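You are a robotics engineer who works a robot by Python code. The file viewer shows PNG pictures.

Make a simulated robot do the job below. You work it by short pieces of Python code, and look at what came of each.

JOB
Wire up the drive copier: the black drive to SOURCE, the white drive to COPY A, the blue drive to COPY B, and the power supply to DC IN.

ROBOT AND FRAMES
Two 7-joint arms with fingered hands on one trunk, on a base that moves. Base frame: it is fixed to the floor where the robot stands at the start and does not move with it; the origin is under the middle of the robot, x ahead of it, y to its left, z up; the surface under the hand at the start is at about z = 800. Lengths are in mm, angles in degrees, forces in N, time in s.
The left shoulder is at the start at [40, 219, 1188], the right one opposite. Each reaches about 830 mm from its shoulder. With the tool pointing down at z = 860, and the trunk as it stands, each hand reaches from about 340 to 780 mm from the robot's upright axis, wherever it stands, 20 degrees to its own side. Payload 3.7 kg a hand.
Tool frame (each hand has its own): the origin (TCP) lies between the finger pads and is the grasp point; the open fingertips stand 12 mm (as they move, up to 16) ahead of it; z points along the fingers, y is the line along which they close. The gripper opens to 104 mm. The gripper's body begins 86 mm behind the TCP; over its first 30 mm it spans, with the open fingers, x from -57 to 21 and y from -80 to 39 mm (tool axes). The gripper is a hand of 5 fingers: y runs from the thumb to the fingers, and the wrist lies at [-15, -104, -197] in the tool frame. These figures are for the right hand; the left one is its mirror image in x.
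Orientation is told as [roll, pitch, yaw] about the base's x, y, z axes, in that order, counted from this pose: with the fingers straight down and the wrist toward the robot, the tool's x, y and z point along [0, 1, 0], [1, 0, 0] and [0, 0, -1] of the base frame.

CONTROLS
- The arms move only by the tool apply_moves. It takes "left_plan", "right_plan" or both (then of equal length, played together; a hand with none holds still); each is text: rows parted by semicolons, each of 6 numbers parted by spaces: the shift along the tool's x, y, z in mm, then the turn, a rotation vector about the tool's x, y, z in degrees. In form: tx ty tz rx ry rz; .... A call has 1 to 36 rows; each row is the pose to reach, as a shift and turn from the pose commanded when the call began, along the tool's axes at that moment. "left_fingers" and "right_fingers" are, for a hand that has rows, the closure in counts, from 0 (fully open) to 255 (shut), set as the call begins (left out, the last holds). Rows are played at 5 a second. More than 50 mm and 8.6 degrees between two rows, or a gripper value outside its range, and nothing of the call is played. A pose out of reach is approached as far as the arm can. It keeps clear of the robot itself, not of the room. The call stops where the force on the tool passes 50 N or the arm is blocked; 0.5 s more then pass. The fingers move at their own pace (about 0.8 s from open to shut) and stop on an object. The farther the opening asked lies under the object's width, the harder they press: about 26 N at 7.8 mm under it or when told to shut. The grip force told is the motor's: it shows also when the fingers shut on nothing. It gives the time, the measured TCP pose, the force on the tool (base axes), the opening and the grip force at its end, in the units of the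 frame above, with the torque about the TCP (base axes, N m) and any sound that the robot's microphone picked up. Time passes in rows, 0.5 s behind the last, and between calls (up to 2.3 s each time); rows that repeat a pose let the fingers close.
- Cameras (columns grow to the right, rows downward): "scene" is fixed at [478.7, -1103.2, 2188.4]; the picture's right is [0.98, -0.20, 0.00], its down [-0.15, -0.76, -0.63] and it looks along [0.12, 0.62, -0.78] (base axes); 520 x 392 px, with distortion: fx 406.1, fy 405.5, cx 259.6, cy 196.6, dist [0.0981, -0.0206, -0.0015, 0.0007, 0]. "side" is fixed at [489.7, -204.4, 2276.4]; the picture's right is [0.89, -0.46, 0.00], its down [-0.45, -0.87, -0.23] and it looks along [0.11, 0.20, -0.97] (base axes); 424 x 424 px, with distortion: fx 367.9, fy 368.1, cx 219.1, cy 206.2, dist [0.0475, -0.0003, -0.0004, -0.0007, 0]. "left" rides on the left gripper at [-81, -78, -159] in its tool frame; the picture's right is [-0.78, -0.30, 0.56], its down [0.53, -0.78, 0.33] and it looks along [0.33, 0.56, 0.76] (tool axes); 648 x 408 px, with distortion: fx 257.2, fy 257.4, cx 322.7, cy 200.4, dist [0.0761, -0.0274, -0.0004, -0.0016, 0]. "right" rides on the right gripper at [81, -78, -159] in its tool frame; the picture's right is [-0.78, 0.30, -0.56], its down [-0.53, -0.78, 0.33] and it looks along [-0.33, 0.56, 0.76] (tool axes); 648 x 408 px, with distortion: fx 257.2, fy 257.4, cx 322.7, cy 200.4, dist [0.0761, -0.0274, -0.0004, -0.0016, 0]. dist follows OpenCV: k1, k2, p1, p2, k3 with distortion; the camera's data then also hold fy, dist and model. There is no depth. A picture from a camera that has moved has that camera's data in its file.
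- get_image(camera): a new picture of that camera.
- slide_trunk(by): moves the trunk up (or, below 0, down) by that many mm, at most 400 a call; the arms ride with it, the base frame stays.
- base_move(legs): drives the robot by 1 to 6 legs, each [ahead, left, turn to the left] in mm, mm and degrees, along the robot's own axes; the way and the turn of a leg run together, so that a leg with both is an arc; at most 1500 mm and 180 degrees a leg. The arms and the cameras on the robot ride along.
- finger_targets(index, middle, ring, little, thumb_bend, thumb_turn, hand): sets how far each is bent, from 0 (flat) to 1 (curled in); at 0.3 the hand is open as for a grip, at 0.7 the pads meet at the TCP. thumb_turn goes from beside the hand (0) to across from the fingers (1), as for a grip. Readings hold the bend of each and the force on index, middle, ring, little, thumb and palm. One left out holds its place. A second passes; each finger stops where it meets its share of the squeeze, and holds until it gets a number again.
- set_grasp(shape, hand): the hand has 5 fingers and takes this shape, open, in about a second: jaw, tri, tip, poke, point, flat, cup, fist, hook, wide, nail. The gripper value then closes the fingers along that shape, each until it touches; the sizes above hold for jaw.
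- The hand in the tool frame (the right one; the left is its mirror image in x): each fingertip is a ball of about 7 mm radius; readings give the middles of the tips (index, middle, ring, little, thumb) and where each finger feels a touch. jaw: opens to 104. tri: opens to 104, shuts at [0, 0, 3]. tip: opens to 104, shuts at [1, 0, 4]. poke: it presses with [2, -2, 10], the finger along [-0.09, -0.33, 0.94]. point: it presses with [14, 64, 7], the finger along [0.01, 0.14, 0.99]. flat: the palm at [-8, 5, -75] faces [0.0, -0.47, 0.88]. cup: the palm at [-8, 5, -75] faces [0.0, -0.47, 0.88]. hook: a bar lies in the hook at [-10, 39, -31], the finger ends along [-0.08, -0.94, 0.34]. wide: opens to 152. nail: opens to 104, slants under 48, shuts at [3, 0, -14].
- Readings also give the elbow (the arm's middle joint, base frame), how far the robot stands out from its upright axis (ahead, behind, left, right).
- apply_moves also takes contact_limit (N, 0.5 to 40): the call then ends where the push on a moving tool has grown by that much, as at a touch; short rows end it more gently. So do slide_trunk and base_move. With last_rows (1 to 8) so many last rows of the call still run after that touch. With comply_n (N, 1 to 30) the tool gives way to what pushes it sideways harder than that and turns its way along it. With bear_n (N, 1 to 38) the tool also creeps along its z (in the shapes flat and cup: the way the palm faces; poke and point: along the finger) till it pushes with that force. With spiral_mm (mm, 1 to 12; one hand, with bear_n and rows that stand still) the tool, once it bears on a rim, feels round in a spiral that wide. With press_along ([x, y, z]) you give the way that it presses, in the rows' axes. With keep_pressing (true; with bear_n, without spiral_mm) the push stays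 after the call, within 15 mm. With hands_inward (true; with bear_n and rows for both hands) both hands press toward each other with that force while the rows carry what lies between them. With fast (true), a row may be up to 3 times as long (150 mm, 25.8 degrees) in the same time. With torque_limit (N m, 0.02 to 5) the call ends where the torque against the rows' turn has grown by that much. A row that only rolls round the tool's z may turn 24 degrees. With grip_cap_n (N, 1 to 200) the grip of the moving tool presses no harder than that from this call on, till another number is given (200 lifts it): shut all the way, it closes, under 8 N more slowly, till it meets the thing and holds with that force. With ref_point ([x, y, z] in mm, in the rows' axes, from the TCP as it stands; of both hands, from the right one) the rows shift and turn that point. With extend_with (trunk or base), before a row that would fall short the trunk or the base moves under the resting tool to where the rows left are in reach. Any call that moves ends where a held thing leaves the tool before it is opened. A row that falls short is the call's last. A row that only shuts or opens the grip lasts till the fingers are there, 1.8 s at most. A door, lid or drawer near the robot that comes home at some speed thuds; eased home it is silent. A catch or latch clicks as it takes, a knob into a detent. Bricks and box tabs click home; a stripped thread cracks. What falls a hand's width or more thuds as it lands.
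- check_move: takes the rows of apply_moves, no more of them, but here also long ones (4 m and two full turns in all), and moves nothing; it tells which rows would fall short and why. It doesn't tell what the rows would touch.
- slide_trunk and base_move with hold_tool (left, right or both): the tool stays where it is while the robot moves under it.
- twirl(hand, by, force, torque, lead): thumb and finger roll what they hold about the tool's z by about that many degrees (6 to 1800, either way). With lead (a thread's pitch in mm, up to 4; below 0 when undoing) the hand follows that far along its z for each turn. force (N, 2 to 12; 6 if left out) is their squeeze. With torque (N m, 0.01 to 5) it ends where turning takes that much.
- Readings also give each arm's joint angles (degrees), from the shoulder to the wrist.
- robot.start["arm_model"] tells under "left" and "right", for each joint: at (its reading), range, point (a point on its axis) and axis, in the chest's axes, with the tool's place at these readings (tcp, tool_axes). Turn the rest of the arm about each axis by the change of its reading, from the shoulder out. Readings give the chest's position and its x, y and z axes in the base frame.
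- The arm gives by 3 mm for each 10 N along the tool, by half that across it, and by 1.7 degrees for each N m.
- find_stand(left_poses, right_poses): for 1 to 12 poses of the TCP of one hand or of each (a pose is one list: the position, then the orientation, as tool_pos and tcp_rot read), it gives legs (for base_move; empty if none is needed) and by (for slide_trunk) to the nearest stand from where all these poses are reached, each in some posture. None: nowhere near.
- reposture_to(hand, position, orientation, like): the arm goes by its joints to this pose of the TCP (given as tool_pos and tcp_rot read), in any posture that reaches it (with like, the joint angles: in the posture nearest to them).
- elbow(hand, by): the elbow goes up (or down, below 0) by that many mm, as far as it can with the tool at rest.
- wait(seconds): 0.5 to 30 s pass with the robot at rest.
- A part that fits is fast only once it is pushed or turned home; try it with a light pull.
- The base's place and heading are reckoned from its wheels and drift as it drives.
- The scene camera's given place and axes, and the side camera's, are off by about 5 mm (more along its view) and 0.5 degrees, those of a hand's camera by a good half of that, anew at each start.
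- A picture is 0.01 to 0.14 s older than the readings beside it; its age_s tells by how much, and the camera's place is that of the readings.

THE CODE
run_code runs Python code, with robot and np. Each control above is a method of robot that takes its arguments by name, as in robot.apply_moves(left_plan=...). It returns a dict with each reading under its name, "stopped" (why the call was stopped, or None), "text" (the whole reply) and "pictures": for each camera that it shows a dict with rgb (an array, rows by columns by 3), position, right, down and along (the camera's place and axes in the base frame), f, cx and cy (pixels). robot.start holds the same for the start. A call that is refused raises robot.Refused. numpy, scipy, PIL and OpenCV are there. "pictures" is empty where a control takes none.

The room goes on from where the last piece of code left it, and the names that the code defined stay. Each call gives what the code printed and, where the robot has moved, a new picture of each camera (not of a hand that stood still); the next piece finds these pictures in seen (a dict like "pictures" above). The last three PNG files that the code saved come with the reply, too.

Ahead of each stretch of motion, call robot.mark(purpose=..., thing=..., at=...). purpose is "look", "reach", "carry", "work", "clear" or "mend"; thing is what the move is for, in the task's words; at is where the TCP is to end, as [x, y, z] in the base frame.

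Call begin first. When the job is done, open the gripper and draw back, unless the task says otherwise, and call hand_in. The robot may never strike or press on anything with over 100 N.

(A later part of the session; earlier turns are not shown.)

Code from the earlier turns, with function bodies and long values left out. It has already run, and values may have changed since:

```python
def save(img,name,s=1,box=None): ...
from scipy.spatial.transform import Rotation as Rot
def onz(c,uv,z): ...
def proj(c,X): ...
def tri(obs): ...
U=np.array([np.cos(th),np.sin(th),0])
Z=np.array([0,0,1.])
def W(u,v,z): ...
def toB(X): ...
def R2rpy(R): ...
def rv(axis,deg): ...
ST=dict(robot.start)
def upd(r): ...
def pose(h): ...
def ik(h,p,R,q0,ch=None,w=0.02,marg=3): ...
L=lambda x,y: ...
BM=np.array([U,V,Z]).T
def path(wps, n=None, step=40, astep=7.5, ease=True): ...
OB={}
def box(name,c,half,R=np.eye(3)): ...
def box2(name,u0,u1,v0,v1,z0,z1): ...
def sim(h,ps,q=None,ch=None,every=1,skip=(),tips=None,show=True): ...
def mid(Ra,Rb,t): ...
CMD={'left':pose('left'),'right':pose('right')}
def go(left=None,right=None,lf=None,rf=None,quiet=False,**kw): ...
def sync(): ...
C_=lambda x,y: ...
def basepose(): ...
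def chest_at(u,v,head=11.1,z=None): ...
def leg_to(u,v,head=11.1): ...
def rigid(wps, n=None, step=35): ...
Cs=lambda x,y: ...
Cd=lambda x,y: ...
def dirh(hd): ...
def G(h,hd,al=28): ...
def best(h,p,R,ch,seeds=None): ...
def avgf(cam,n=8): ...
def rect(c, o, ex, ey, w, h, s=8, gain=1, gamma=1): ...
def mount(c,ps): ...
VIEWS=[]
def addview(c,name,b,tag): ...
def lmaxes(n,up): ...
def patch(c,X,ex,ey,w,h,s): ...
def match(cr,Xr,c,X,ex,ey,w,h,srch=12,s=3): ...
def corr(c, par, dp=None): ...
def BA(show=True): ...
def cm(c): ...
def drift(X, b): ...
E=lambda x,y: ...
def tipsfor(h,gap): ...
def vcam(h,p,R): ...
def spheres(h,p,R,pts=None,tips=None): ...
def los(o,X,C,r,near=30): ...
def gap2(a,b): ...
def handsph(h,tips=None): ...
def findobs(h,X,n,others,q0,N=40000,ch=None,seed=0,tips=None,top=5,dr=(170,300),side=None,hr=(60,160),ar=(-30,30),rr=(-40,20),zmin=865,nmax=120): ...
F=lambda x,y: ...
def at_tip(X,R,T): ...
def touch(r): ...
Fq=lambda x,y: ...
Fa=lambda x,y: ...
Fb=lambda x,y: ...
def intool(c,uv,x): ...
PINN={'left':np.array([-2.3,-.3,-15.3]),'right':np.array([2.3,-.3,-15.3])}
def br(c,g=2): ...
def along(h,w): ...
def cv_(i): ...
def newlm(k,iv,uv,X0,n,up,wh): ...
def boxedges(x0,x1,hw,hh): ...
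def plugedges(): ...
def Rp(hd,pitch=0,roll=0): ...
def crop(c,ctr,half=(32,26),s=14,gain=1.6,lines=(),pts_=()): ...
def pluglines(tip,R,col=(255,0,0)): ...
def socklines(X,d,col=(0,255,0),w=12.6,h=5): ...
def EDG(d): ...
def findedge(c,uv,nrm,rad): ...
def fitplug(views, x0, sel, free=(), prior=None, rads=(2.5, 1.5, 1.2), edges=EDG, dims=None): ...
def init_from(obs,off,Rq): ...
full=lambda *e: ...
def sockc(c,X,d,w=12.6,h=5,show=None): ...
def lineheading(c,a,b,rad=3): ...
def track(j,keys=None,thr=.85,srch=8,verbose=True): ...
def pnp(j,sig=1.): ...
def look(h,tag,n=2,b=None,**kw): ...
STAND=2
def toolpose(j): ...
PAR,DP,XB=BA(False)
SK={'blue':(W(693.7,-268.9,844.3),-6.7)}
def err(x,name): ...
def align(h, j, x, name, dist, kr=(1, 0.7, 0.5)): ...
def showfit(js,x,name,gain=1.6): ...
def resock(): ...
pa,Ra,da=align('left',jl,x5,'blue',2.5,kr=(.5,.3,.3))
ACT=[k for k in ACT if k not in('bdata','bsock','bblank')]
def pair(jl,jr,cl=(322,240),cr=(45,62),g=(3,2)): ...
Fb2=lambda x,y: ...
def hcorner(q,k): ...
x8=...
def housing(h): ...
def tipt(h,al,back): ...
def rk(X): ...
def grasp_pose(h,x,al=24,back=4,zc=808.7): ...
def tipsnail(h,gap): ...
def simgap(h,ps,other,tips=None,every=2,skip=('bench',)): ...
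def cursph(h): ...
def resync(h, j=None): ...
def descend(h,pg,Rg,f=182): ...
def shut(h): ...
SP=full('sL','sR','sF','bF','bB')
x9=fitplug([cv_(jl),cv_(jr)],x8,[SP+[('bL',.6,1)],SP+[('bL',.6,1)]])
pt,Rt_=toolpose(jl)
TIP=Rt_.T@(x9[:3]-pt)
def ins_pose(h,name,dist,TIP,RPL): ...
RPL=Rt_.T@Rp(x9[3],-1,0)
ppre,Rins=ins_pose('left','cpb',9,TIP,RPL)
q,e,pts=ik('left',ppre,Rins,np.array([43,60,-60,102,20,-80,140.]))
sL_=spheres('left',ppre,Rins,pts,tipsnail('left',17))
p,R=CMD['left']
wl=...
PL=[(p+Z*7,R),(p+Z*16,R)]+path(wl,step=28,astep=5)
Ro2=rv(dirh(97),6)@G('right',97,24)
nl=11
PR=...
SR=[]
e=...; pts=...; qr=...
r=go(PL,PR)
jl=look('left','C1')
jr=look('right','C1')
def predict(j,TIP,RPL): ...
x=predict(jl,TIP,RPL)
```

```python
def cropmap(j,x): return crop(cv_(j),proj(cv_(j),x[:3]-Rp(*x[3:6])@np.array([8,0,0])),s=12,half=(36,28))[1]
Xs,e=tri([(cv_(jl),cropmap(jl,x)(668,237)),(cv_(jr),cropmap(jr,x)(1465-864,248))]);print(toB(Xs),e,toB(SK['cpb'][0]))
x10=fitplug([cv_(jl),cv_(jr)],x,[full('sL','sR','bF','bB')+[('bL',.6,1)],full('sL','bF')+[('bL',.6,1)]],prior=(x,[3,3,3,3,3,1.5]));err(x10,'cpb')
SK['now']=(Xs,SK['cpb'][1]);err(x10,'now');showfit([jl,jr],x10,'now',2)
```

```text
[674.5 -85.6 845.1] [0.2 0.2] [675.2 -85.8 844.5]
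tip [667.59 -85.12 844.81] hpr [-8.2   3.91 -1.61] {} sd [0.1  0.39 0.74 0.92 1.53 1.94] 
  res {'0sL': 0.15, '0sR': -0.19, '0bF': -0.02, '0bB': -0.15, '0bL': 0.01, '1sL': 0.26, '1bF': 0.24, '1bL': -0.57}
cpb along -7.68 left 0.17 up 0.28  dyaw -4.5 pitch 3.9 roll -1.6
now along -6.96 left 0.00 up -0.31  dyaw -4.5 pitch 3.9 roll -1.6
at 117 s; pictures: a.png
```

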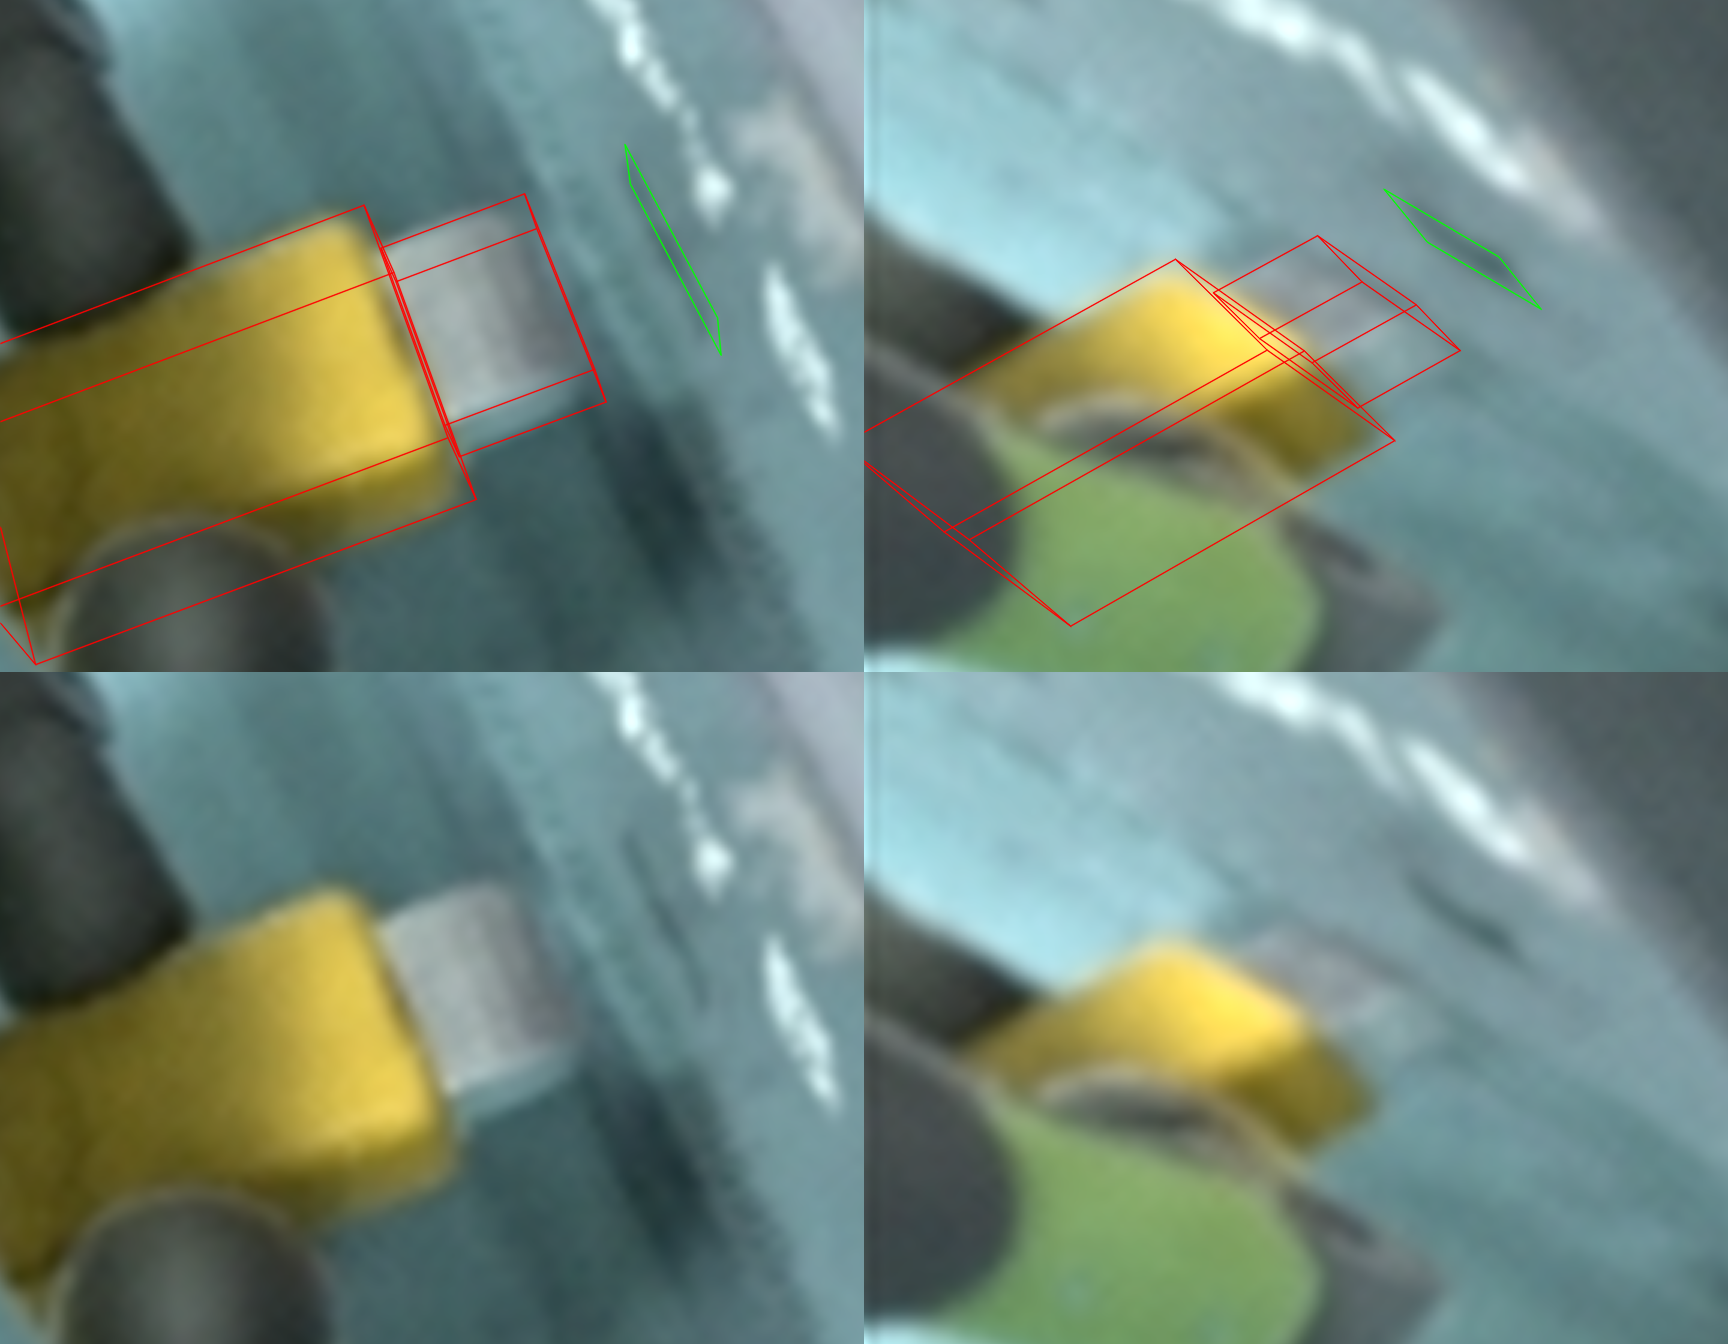

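```python
def heard(r): return [l for l in r['text'].split('\n') if l.startswith('heard')]
def enter(h,j,x,name,kr=(.7,.4,.3),lim=5,pre=2.5,go_on=True,travel=15,lim2=22):
    global da
    e=Rp(SK[name][1]).T@(x[:3]-SK[name][0]);pa,Ra,da=align(h,j,x,name,pre,kr);p0=pose(h)[0]
    ps=path([CMD[h],(pa,Ra)],n=2,ease=False)+[(pa+da*s,Ra) for s in np.arange(1.5,pre+8.1,1.5)]
    tip0=CMD[h][0]+CMD[h][1]@(toolpose(j)[1].T@(x[:3]-toolpose(j)[0]));tt=toolpose(j)[1].T@(x[:3]-toolpose(j)[0])
    tipr=lambda: pose(h)[0]+pose(h)[1]@tt
    t0=tipr();r=go(**{h:ps},contact_limit=lim);dep=(tipr()-t0)@da+e[0];print('depth',round(dep,1),heard(r))
    if go_on and dep>1.8:
        p,R=CMD[h];r=go(**{h:[(p+da*s,R) for s in np.arange(1.5,travel+.1,1.5)]},contact_limit=lim2);print('depth incl. slide',round((tipr()-t0)@da+e[0],1),heard(r),touch(r))
    return r
robot.mark(purpose='work',thing='yellow data cable into COPY B',at=list(map(float,CMD['left'][0]+dirh(-3.7)*16)))
r=enter('left',jl,x10,'now')
jl=look('left','C2');jr=look('right','C2');pair(jl,jr,cl=(330,238),cr=(42,64),g=(2,2))
```

```text
t 119.3 stopped: stopped in row 9 (left hand): the force on the tool changed by as much as was asked; the commanded pose now lies on the row's line, as far along as the tool got
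  left uvz [649.2 -73.9 833.1] {'tcp_rot': [-23.2, -0.5, 97.5], 'contact_force': [-2.0, 0.0, 1.6], 'torque': [-0.03, -0.04, 0.01], 'finger_gap': 10.9, 'finger_force': 25.8, 'finger forces': [22.1, 0.1, 0.0, 0.0, 21.9, 0.0], 'joint angles': [23.2, 53.0, -32.0, 99.5, 13.0, -88.6, 120.4]}
   ["left joints allow a turn about the tool's z of: [360.0, -90.0]", "stopped in row 9 (left hand): the force on the tool changed by as much as was asked; the commanded pose now lies on the row's line, as far along as the tool got"]
depth 4.3 []
t 121.8 stopped: None
  left uvz [659.  -76.3 833.3] {'tcp_rot': [-23.0, -0.6, 97.7], 'contact_force': [-10.2, -2.6, -0.7], 'torque': [0.03, -0.11, 0.1], 'finger_gap': 11.0, 'finger_force': 26.1, 'finger forces': [22.3, 0.1, 0.0, 0.0, 24.5, 0.0], 'joint angles': [25.6, 50.8, -32.6, 96.2, 12.4, -88.3, 118.8]}
   ["left joints allow a turn about the tool's z of: [100.0, -90.0]", 'heard: snap']
depth incl. slide 14.3 ['heard: snap'] ['left_touch: [[-1.1, 8.5, -11.2], -, -, -, [1.0, -9.1, -12.0]]']
36 C2 left ['ofan 1.00']
  pnp 36 [ 1.17  0.08 -0.34 -0.03 -0.06 -0.1 ] {'ofan': 0.06}
37 C2 right ['bk2 0.99', 'k5 0.96', 'k8 0.99', 'wdata 0.94', 'wsock 0.98']
  pnp 37 [ 0.64  0.12 -0.01  0.01 -0.05 -0.01] {'bk2': 0.08, 'k5': 0.07, 'k8': 0.11, 'wdata': 0.13, 'wsock': 0.18}
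at 122 s; pictures: scene, left, side, a.png
```

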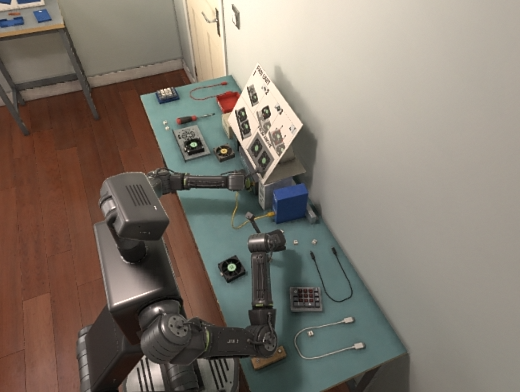

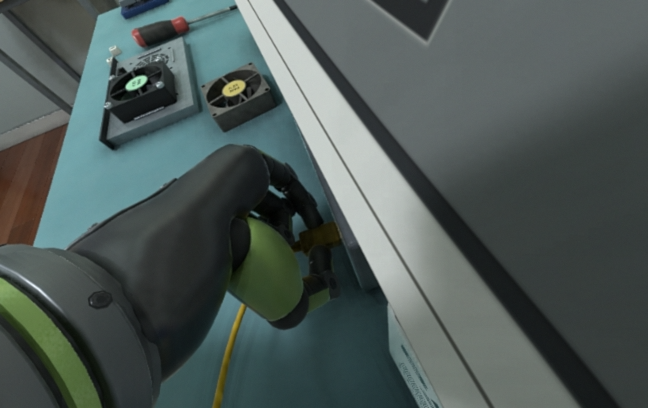

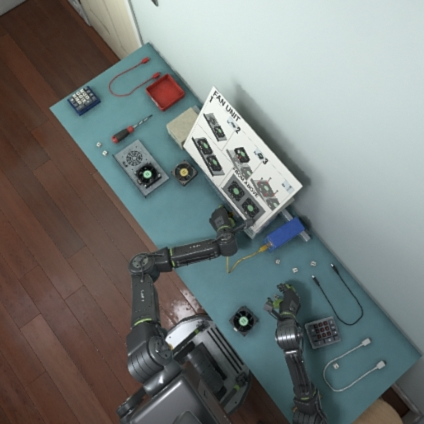

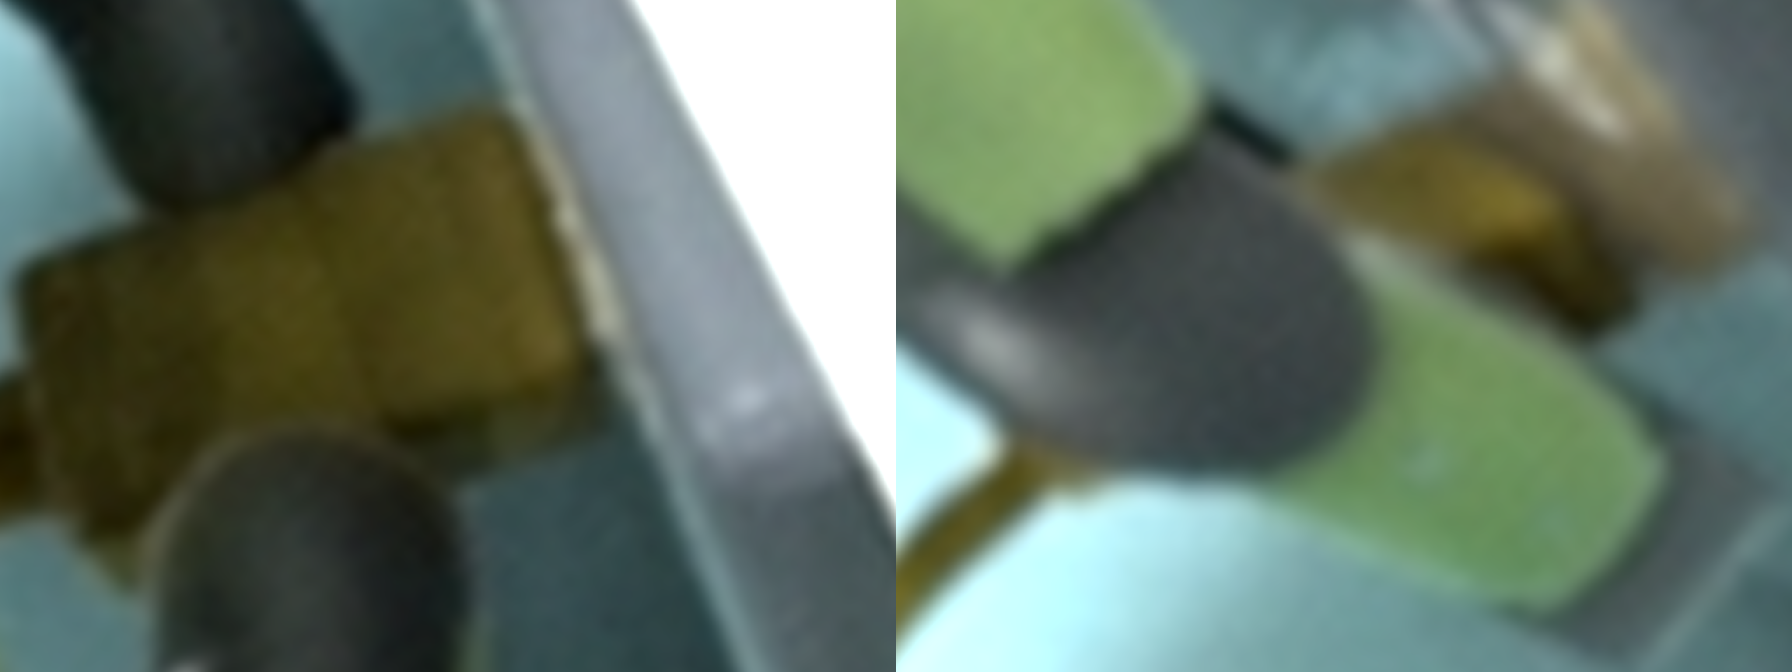

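```python
ACT=[k for k in ACT if k not in('dcin','src','cpa','cpb')]
box('keypad',(657,-648,818),(58,44,17),rv([0,0,1],-22))
robot.mark(purpose='clear',thing='yellow data cable, plug in COPY B',at=list(map(float,W(580,-290,1000))))
p,R=CMD['left'];p=p-da*4.5
r=go([(p,R)],lf=198,quiet=True);print(r['stopped'],r['left_finger forces'])
r=upd(robot.set_grasp(shape='nail',hand='right'))
RLt=rv(dirh(-97),-6)@G('left',-97,24)
wl=[(p,R),(p-da*22+Z*7,R),(W(595,-120,900),mid(R,RLt,.2)),(W(580,-230,980),mid(R,RLt,.7)),(W(580,-290,1000),RLt)]
w1=rk(W(763,-772,809));Rw=G('right',-7,27);pw=w1-Rw@PINN['right']
wr=[CMD['right'],(W(630,-560,935),mid(CMD['right'][1],Rw,.3)),(W(690,-720,915),mid(CMD['right'][1],Rw,.85)),(pw+W(-45,5,75),Rw)]
PL=path(wl,step=32,astep=7);PR=path(wr,step=32,astep=7);n=max(len(PL),len(PR));PL=path(wl,n=n);PR=path(wr,n=n)
def simboth(PL,PR,every=3,tl=None,tr=None):
    qr=np.array(ST['right_joint angles'],float);SR=[]
    for pp,RR_ in PR:
        qr,e,pts=ik('right',pp,RR_,qr);SR.append(spheres('right',pp,RR_,pts,tr))
    simgap('right',PR,None,tr,every);simgap('left',PL,lambda i:SR[i],tl,every)
simboth(PL,PR,4,tr=tipsnail('right',30))
sim('right',[(pw,Rw)],q=[51,20,-60,66,8,-97,143],tips=tipsnail('right',30),skip=('bench',))
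robot.mark(purpose='reach',thing='white data cable, first plug',at=list(map(float,pw)))
r=go(PL,PR,rf=182)
jl=look('left','W0');jr=look('right','W0')
save(VIEWS[jr]['rgb'],'a.png',2.5);save(VIEWS[jl]['rgb'],'b.png',2.5)
```

```text
None [0.0, 0.1, 0.1, 0.0, 0.1, 0.1]
r 0 [ 603. -432.  904.] [ 46.  10. -59. 103.  27. -83.  73.] err0 ('block', np.float64(78.2), 49) other None
r 4 [ 627. -549.  934.] [ 44.  20. -51. 115.  20. -97.  88.] err0 ('block', np.float64(81.6), 49) other None
r 8 [ 650. -629.  932.] [  41.   23.  -48.  116.   10. -107.  102.] err0 ('block', np.float64(81.6), 49) other None
r 12 [ 675. -693.  922.] [  56.   30.  -65.  108.   19. -112.  132.] err0 ('keypad', np.float64(90.4), 21) other None
r 16 [ 714. -750.  880.] [  62.   28.  -74.   88.   25. -110.  152.] err0 ('keypad', np.float64(55.0), 28) other None
r 17 [ 721. -757.  869.] [  61.   26.  -74.   83.   24. -110.  153.] err0 ('keypad', np.float64(49.9), 28) other None
l 0 [641. -73. 838.] [ 22.  54. -31. 101.  13. -89. 120.] err0 ('copier', np.float64(22.1), 12) other 196
l 4 [ 593. -129.  908.] [ 15.  70. -25. 123.  28. -83. 113.] err0 ('copier', np.float64(67.6), 12) other 262
l 8 [ 585. -185.  953.] [ 18.  77. -22. 128.  44. -73.  96.] err0 ('white', np.float64(64.8), 13) other 284
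l 12 [ 579. -237.  983.] [ 25.  75. -22. 127.  61. -68.  71.] err0 ('board', np.float64(73.0), 13) other 297
l 16 [ 580. -284.  999.] [ 35.  66. -25. 120.  75. -73.  46.] err0 ('board', np.float64(75.1), 3) other 303
l 17 [ 580. -290. 1000.] [ 37.  64. -26. 119.  77. -74.  43.] err0 ('board', np.float64(74.2), 3) other 297
r 0 [ 766. -762.  794.] [ 52.  15. -61.  59.   7. -95. 143.] err0.0 elb [ 435. -808. 1005.] ('keypad', np.float64(24.0), 1)
t 129.4 stopped: None
  left uvz [ 580.4 -292.4 1000.8] {'tcp_rot': [-23.9, 5.9, 4.1], 'contact_force': [0.7, 0.4, -0.5], 'torque': [0.01, 0.02, 0.03], 'finger_gap': 22.9, 'finger_force': 0.1, 'finger forces': [0.0, 0.1, 0.0, 0.0, 0.1, 0.0], 'joint angles': [36.5, 64.4, -25.4, 120.0, 76.7, -73.7, 43.2]}
  right uvz [ 722.4 -754.7  868.2] {'tcp_rot': [26.9, -0.1, -85.6], 'contact_force': [0.1, -0.3, 1.1], 'torque': [0.01, 0.01, 0.01], 'finger_gap': 30.2, 'finger_force': 0.1, 'finger forces': [0.1, 0.0, 0.0, 0.0, 0.0, 0.0], 'joint angles': [37.1, 7.7, -30.5, 83.5, -22.7, -110.4, 119.0]}
   ["left joints allow a turn about the tool's z of: [190.0, -160.0]", "right joints allow a turn about the tool's z of: [100.0, -150.0]"]
38 W0 left ['bk1 0.96', 'bk2 0.96', 'k1 0.97', 'k2 0.94', 'k5 0.91', 'k8 0.97', 'kp0 0.97', 'kpnum 0.95', 'nfan 0.99']
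  pnp 38 [-0.66  0.38  0.27  0.14  0.05 -0.04] {'bk1': 0.63, 'bk2': 0.24, 'k1': 0.05, 'k2': 0.66, 'k5': 0.12, 'k8': 0.21, 'kp0': 0.16, 'kpnum': 0.11, 'nfan': 0.13}
39 W0 right []
at 129 s; pictures: scene, right, left, side, a.png, b.png
```

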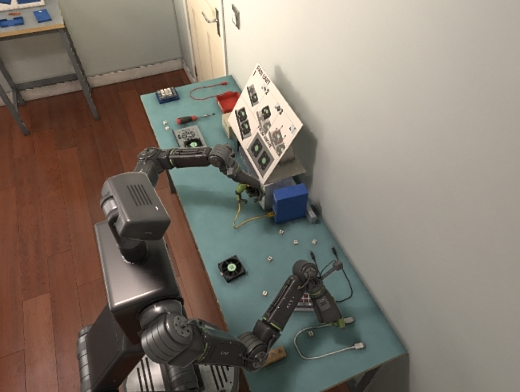

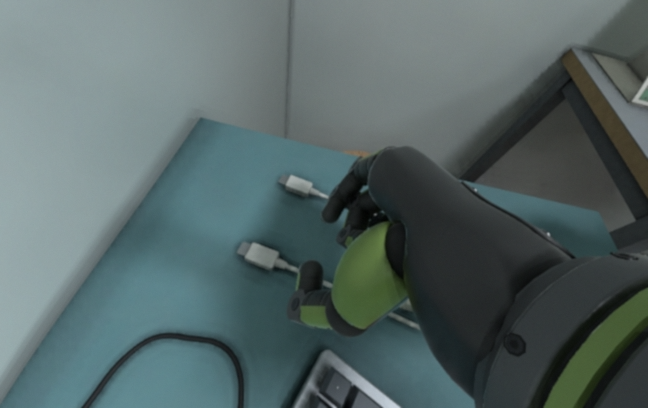

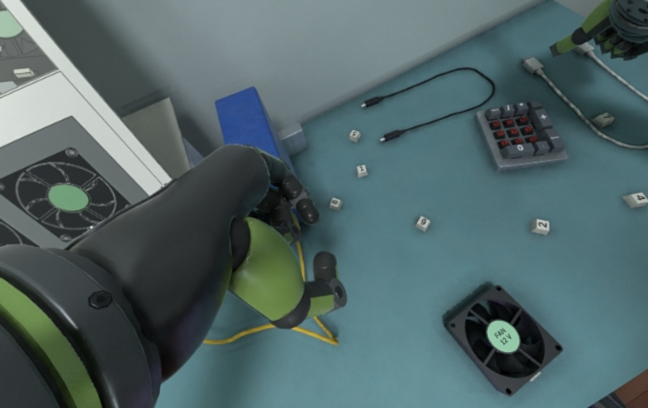

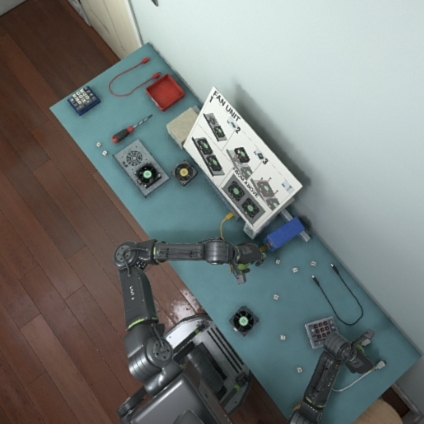

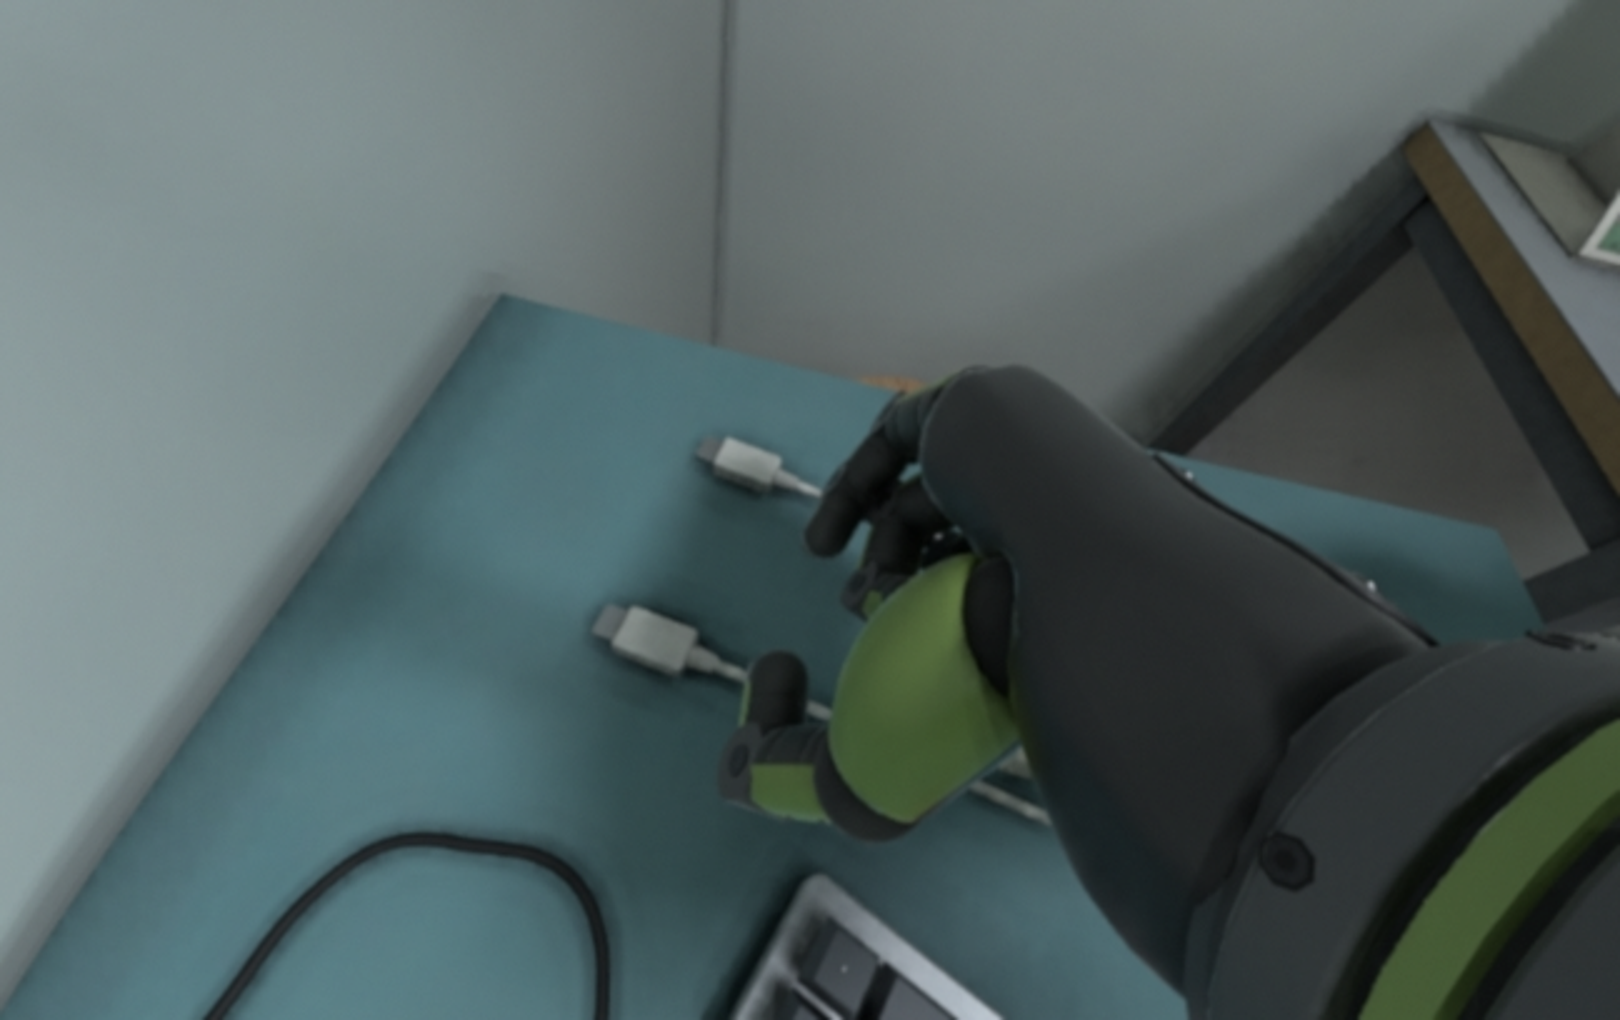

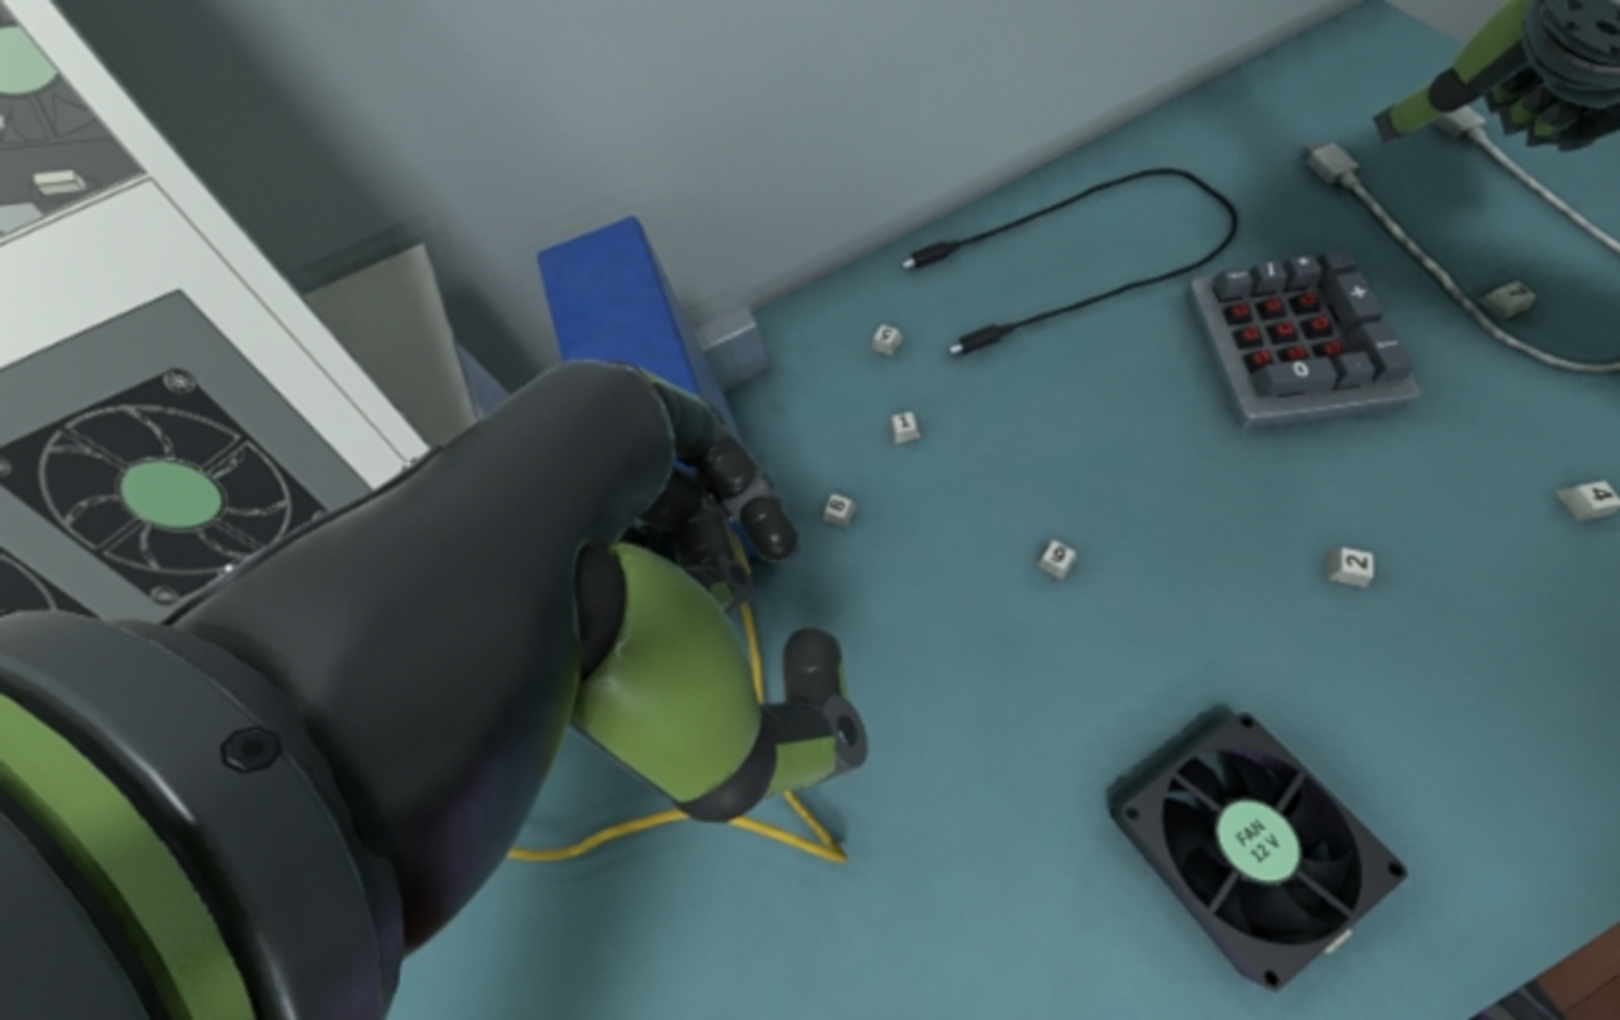

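```python
print(toB(ST['right_elbow']))
newlm('k7',38,L(1510,296),W(620,-762,810),Z,U,(13,13));newlm('k4',38,L(1598,493),W(505,-690,810),Z,U,(13,13))
def tablefit(j,uv,hd,sel=None,z=804.7,**kw):
    c=cv_(j);yc=onz(c,uv,z+4.5);x0=np.r_[yc[:2],z]+dirh(hd)*23;x0=np.r_[x0,hd,0,0]
    return fitplug([c],x0,[sel or full('sL','sR','sF','bL','bF','bB','bR')],prior=(x0,[20,20,.2,15,.1,.1]),rads=(3,2,1.3),**kw)
xw=tablefit(jr,L(655,635),-7);showfit([jr,jl],xw,None,1.3)
pg,Rg=grasp_pose('right',xw,al=27,back=5);print(toB(pg))
resync('right')
PR=path([CMD['right'],(pg+W(-6,0,32),Rg),(pg+Z*9,Rg)],step=28)
simgap('right',PR,None,tipsnail('right',30),2)
r=go(right=PR)
jr=look('right','W1');xw2=fitplug([cv_(jr)],xw,[full('sL','sR','sF','bF')+[('bR',.5,1)]],prior=(xw,[5,5,.2,5,.1,.1]))
save(br(VIEWS[jr],1.6),'b.png',8,(250,170,400,330));print(toB(ST['right_elbow']))
```

```text
[ 391.3 -779.1  945.9]
tip [ 790.44 -777.06  804.72] hpr [-9.61 -0.01 -0.03] {} sd [0.13 0.16 0.2  0.47 0.1  0.11] 
  res {'0sL': -0.07, '0sR': -0.07, '0sF': 0.03, '0bL': 0.29, '0bF': -0.47, '0bB': 0.84, '0bR': -0.58}
[ 764.7 -762.3  794. ]
resync [ 1.3  2.2 -1.1] 0.33
r 0 [ 736. -758.  858.] [  39.    7.  -30.   77.  -22. -107.  121.] err0 ('keypad', np.float64(41.1), 22) other None
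r 2 [ 762. -763.  817.] [ 41.   4. -30.  62. -23. -98. 126.] err0 ('keypad', np.float64(27.0), 26) other None
r 3 [ 765. -762.  803.] [ 42.   3. -30.  59. -23. -95. 128.] err0 ('keypad', np.float64(27.8), 26) other None
t 130.5 stopped: None
  right uvz [ 766.2 -764.5  801.1] {'tcp_rot': [27.1, -0.2, -88.1], 'contact_force': [-0.6, 0.1, 0.8], 'torque': [-0.03, 0.01, 0.0], 'finger_gap': 30.2, 'finger_force': 0.1, 'finger forces': [0.0, 0.0, 0.0, 0.0, 0.0, 0.0], 'joint angles': [41.0, 3.4, -29.2, 60.4, -23.9, -95.3, 127.1]}
   ["right joints allow a turn about the tool's z of: [70.0, -360.0]"]
40 W1 right []
tip [ 790.88 -777.76  804.79] hpr [-8.04 -0.01 -0.03] {} sd [0.15 0.15 0.23 0.47 0.1  0.1 ] 
  res {'0sL': 0.1, '0sR': -0.04, '0sF': 0.27, '0bF': -0.64, '0bR': 0.02}
[ 407.  -755.9  959.7]
at 131 s; pictures: scene, right, side, a.png, b.png
```

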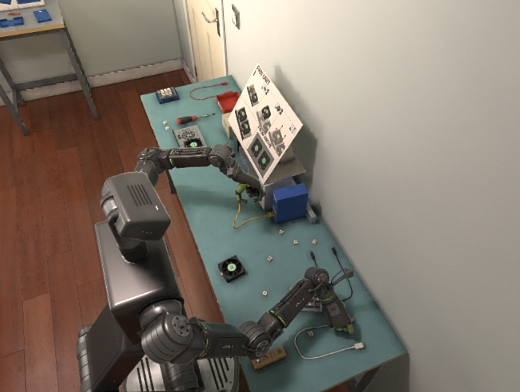

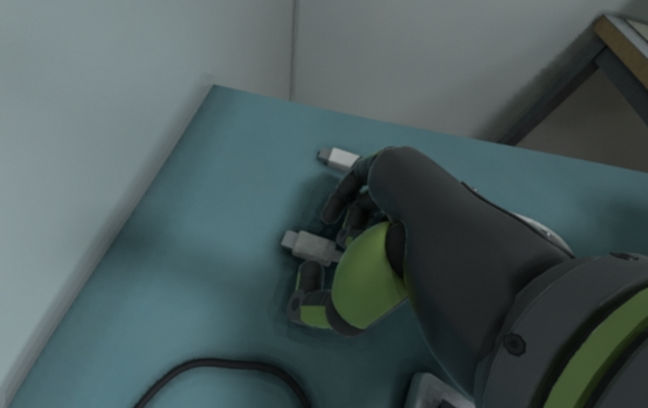

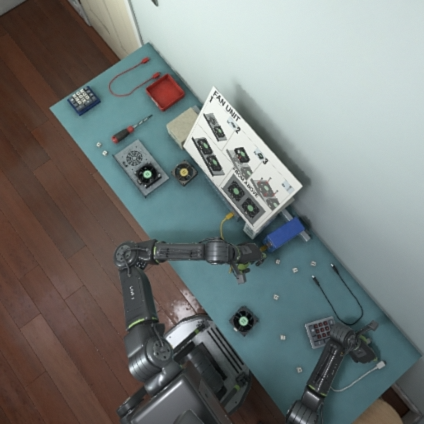

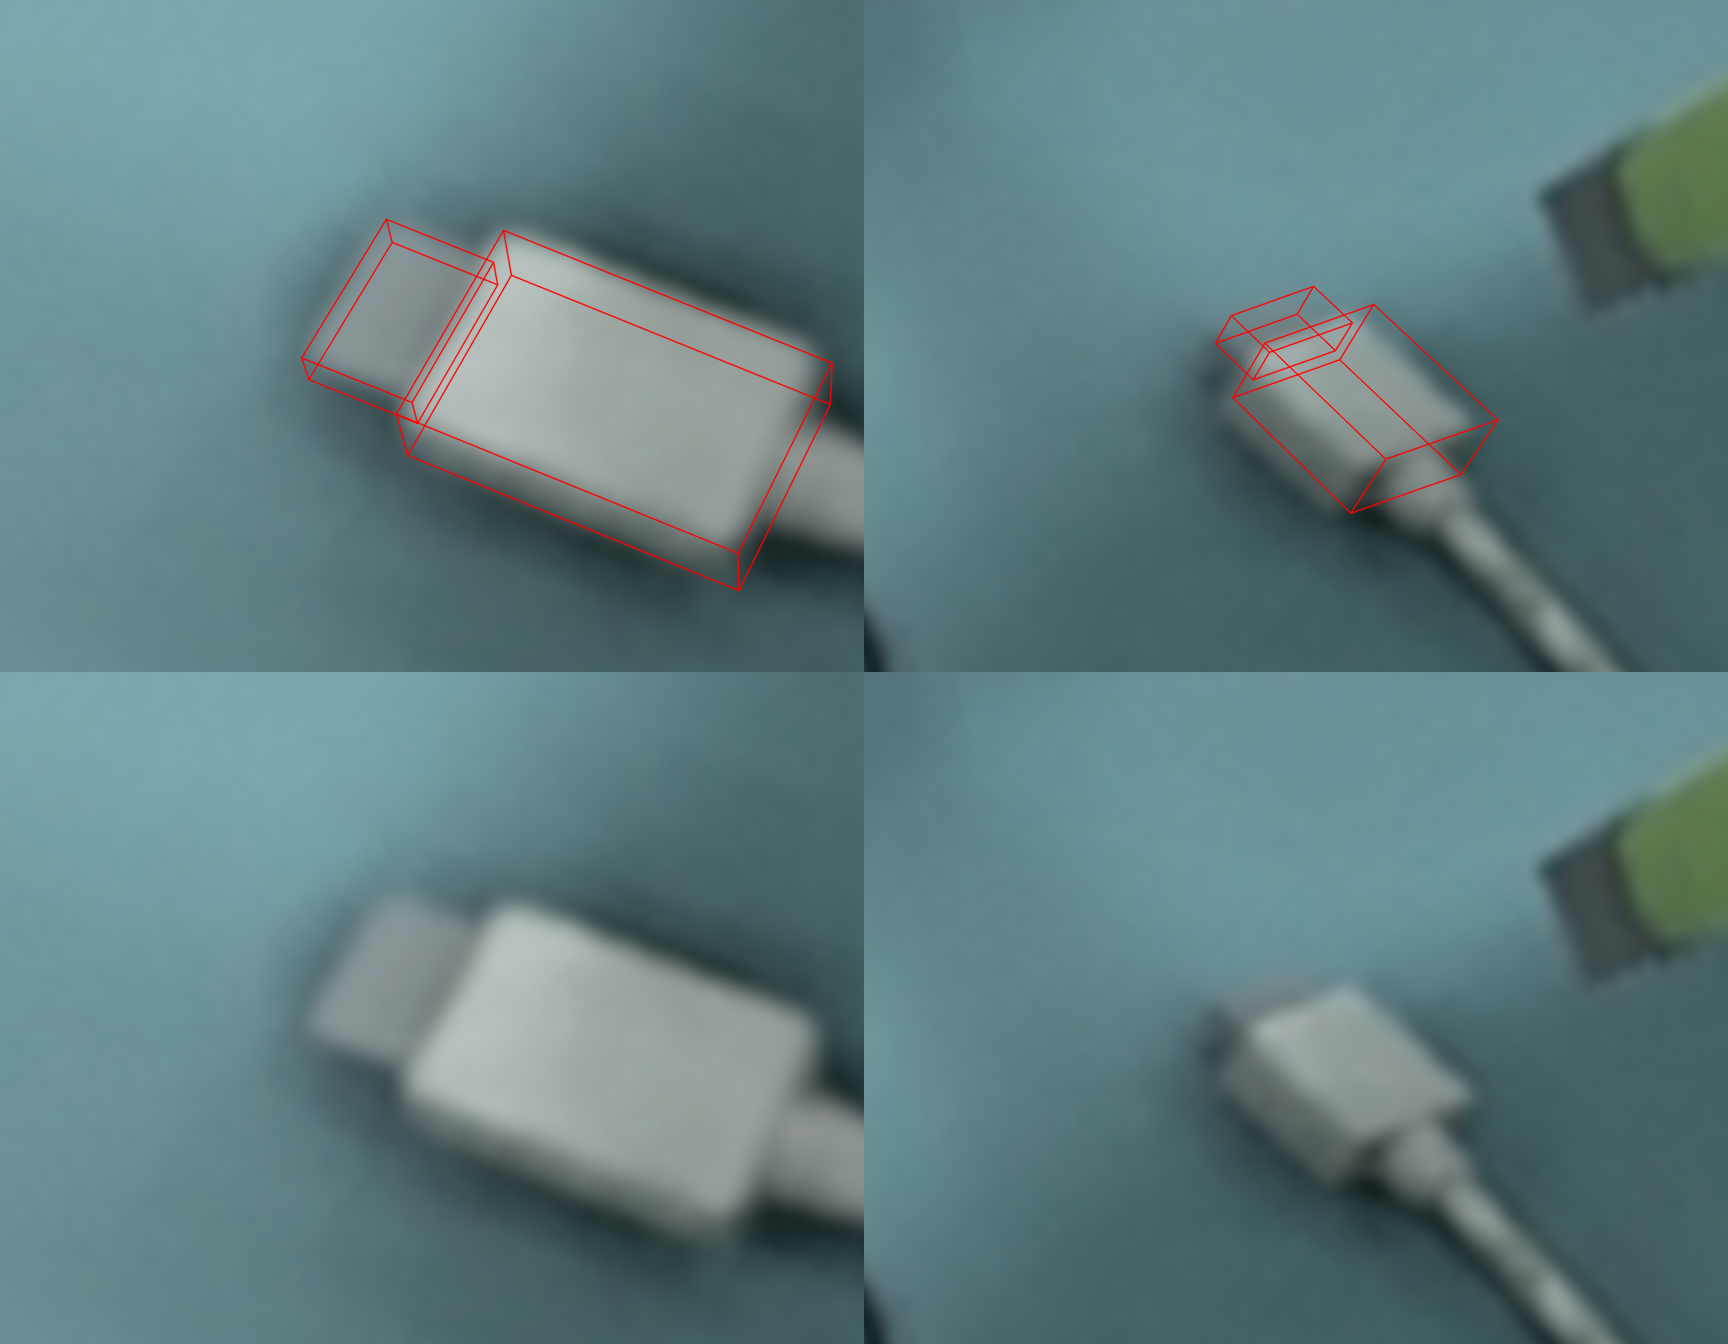

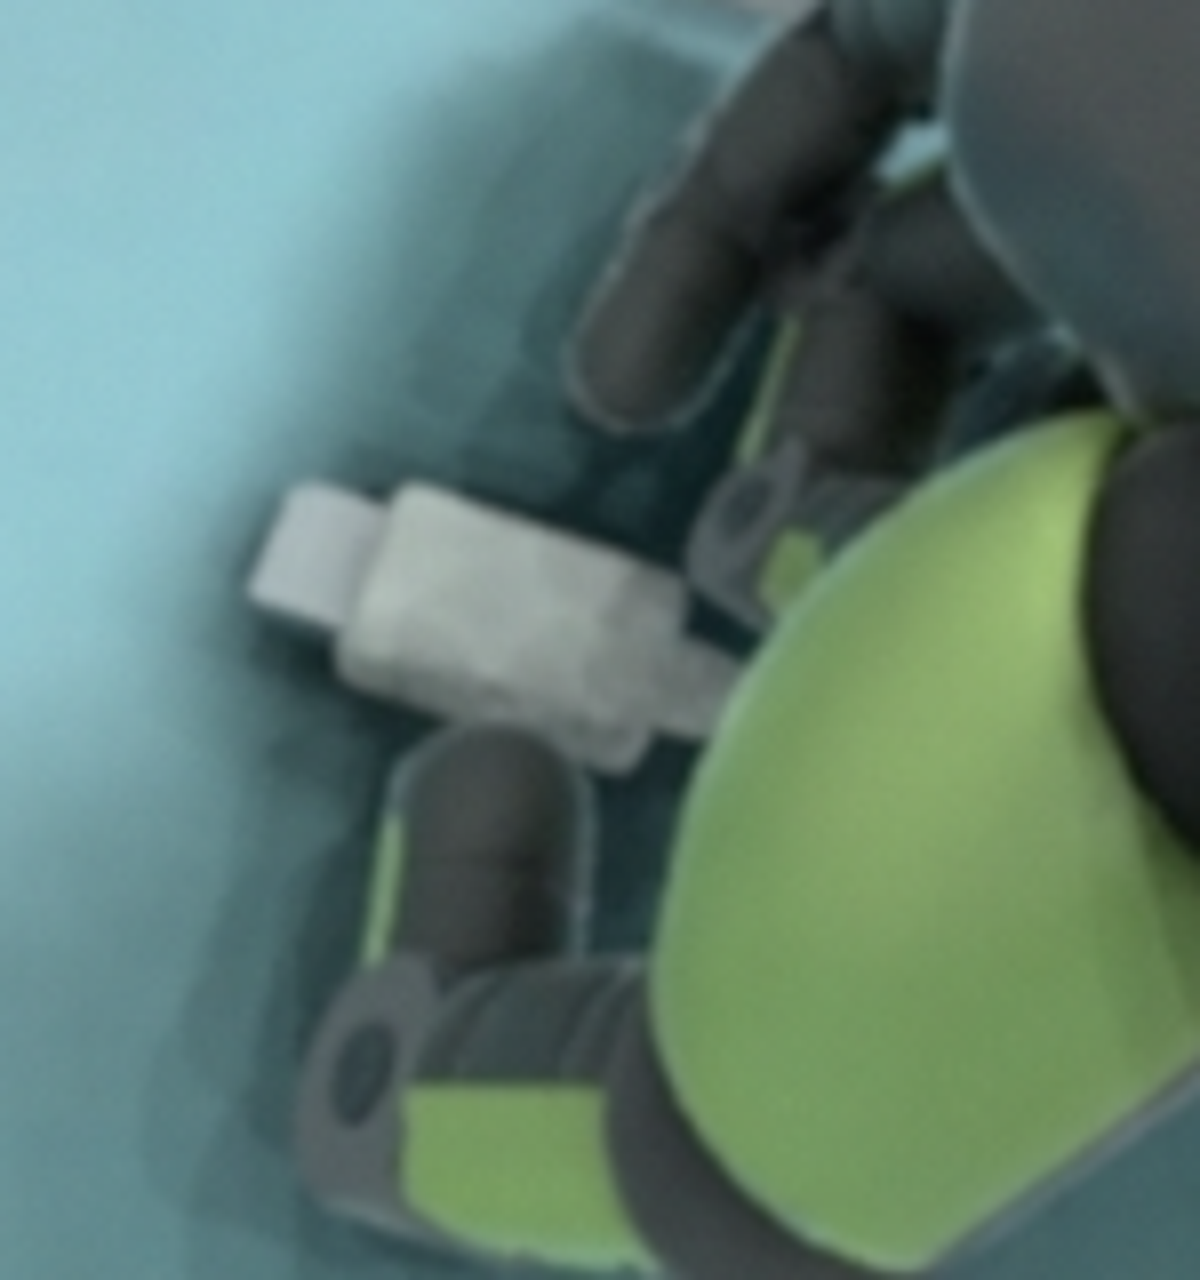

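```python
resync('right',jr);pg,Rg=grasp_pose('right',xw2+np.r_[0,0,0,-.3,0,0],al=27,back=4.5);print(toB(pg))
r=descend('right',pg,Rg);ff=r['right_finger forces']
if r['stopped'] and max(ff[1:4])<.5: r=shut('right')
jl=look('left','W2');jr=look('right','W2');pair(jr,jl,cl=(312,238),cr=(535,64),g=(2,2))
```

```text
resync [ 1.5 -2.2 -2.1] 0.31
[ 765.6 -763.6  794. ]
t 132.2 stopped: stopped in row 6 (right hand): the force on the tool changed by as much as was asked; the commanded pose now lies on the row's line, as far along as the tool got
  right uvz [ 765.6 -762.1  794. ] {'tcp_rot': [26.8, 0.3, -87.3], 'contact_force': [0.4, 0.0, 0.0], 'torque': [-0.02, 0.05, 0.0], 'finger_gap': 30.2, 'finger_force': 0.1, 'finger forces': [0.0, 0.0, 0.1, 0.0, 0.3, 0.0], 'joint angles': [40.4, 3.4, -29.2, 60.0, -23.6, -94.1, 126.9]}
   ["right joints allow a turn about the tool's z of: [70.0, -360.0]", "stopped in row 6 (right hand): the force on the tool changed by as much as was asked; the commanded pose now lies on the row's line, as far along as the tool got"]
[[2.4, 22.3, -13.8], [-8.7, -4.2, -47.9], [-24.9, -7.9, -54.7], [-36.5, -7.7, -60.8], [1.6, -23.2, -14.7]] ['right_touch: [-, -, -, -, [-1.4, -25.8, -6.6]]']
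[1.3, 0.0, 0.1, 0.0, 2.2, 0.0] ['right_touch: [[-1.8, 18.5, -8.0], -, -, -, [-1.7, -24.5, -7.3]]']
t 134.5 stopped: None
  right uvz [ 765.5 -761.9  793.5] {'tcp_rot': [26.8, 0.2, -87.3], 'contact_force': [0.4, 0.0, 2.6], 'torque': [-0.04, 0.01, 0.01], 'finger_gap': 11.3, 'finger_force': 22.4, 'finger forces': [24.4, 0.1, 0.1, 0.1, 22.5, 0.1], 'joint angles': [40.4, 3.3, -29.2, 59.9, -23.7, -94.0, 127.0]}
   ["right joints allow a turn about the tool's z of: [70.0, -360.0]"]
[[2.8, 12.3, -14.0], [-8.6, -3.3, -51.1], [-24.2, -7.5, -58.6], [-35.9, -8.2, -64.9], [4.3, -15.8, -15.1]] ['right_touch: [[-0.2, 7.2, -8.4], -, -, -, [2.0, -9.8, -10.6]]']
41 W2 left ['bk1 1.00', 'bk2 0.99', 'k1 0.99', 'k2 0.99', 'k5 0.96', 'k8 0.99', 'kp0 1.00', 'kpnum 0.95', 'nfan 1.00']
  pnp 41 [-0.49  0.48  0.05  0.13  0.04 -0.04] {'bk1': 0.48, 'bk2': 0.35, 'k1': 0.06, 'k2': 0.62, 'k5': 0.14, 'k8': 0.2, 'kp0': 0.19, 'kpnum': 0.11, 'nfan': 0.11}
42 W2 right []
at 135 s; pictures: scene, right, side, a.png
```

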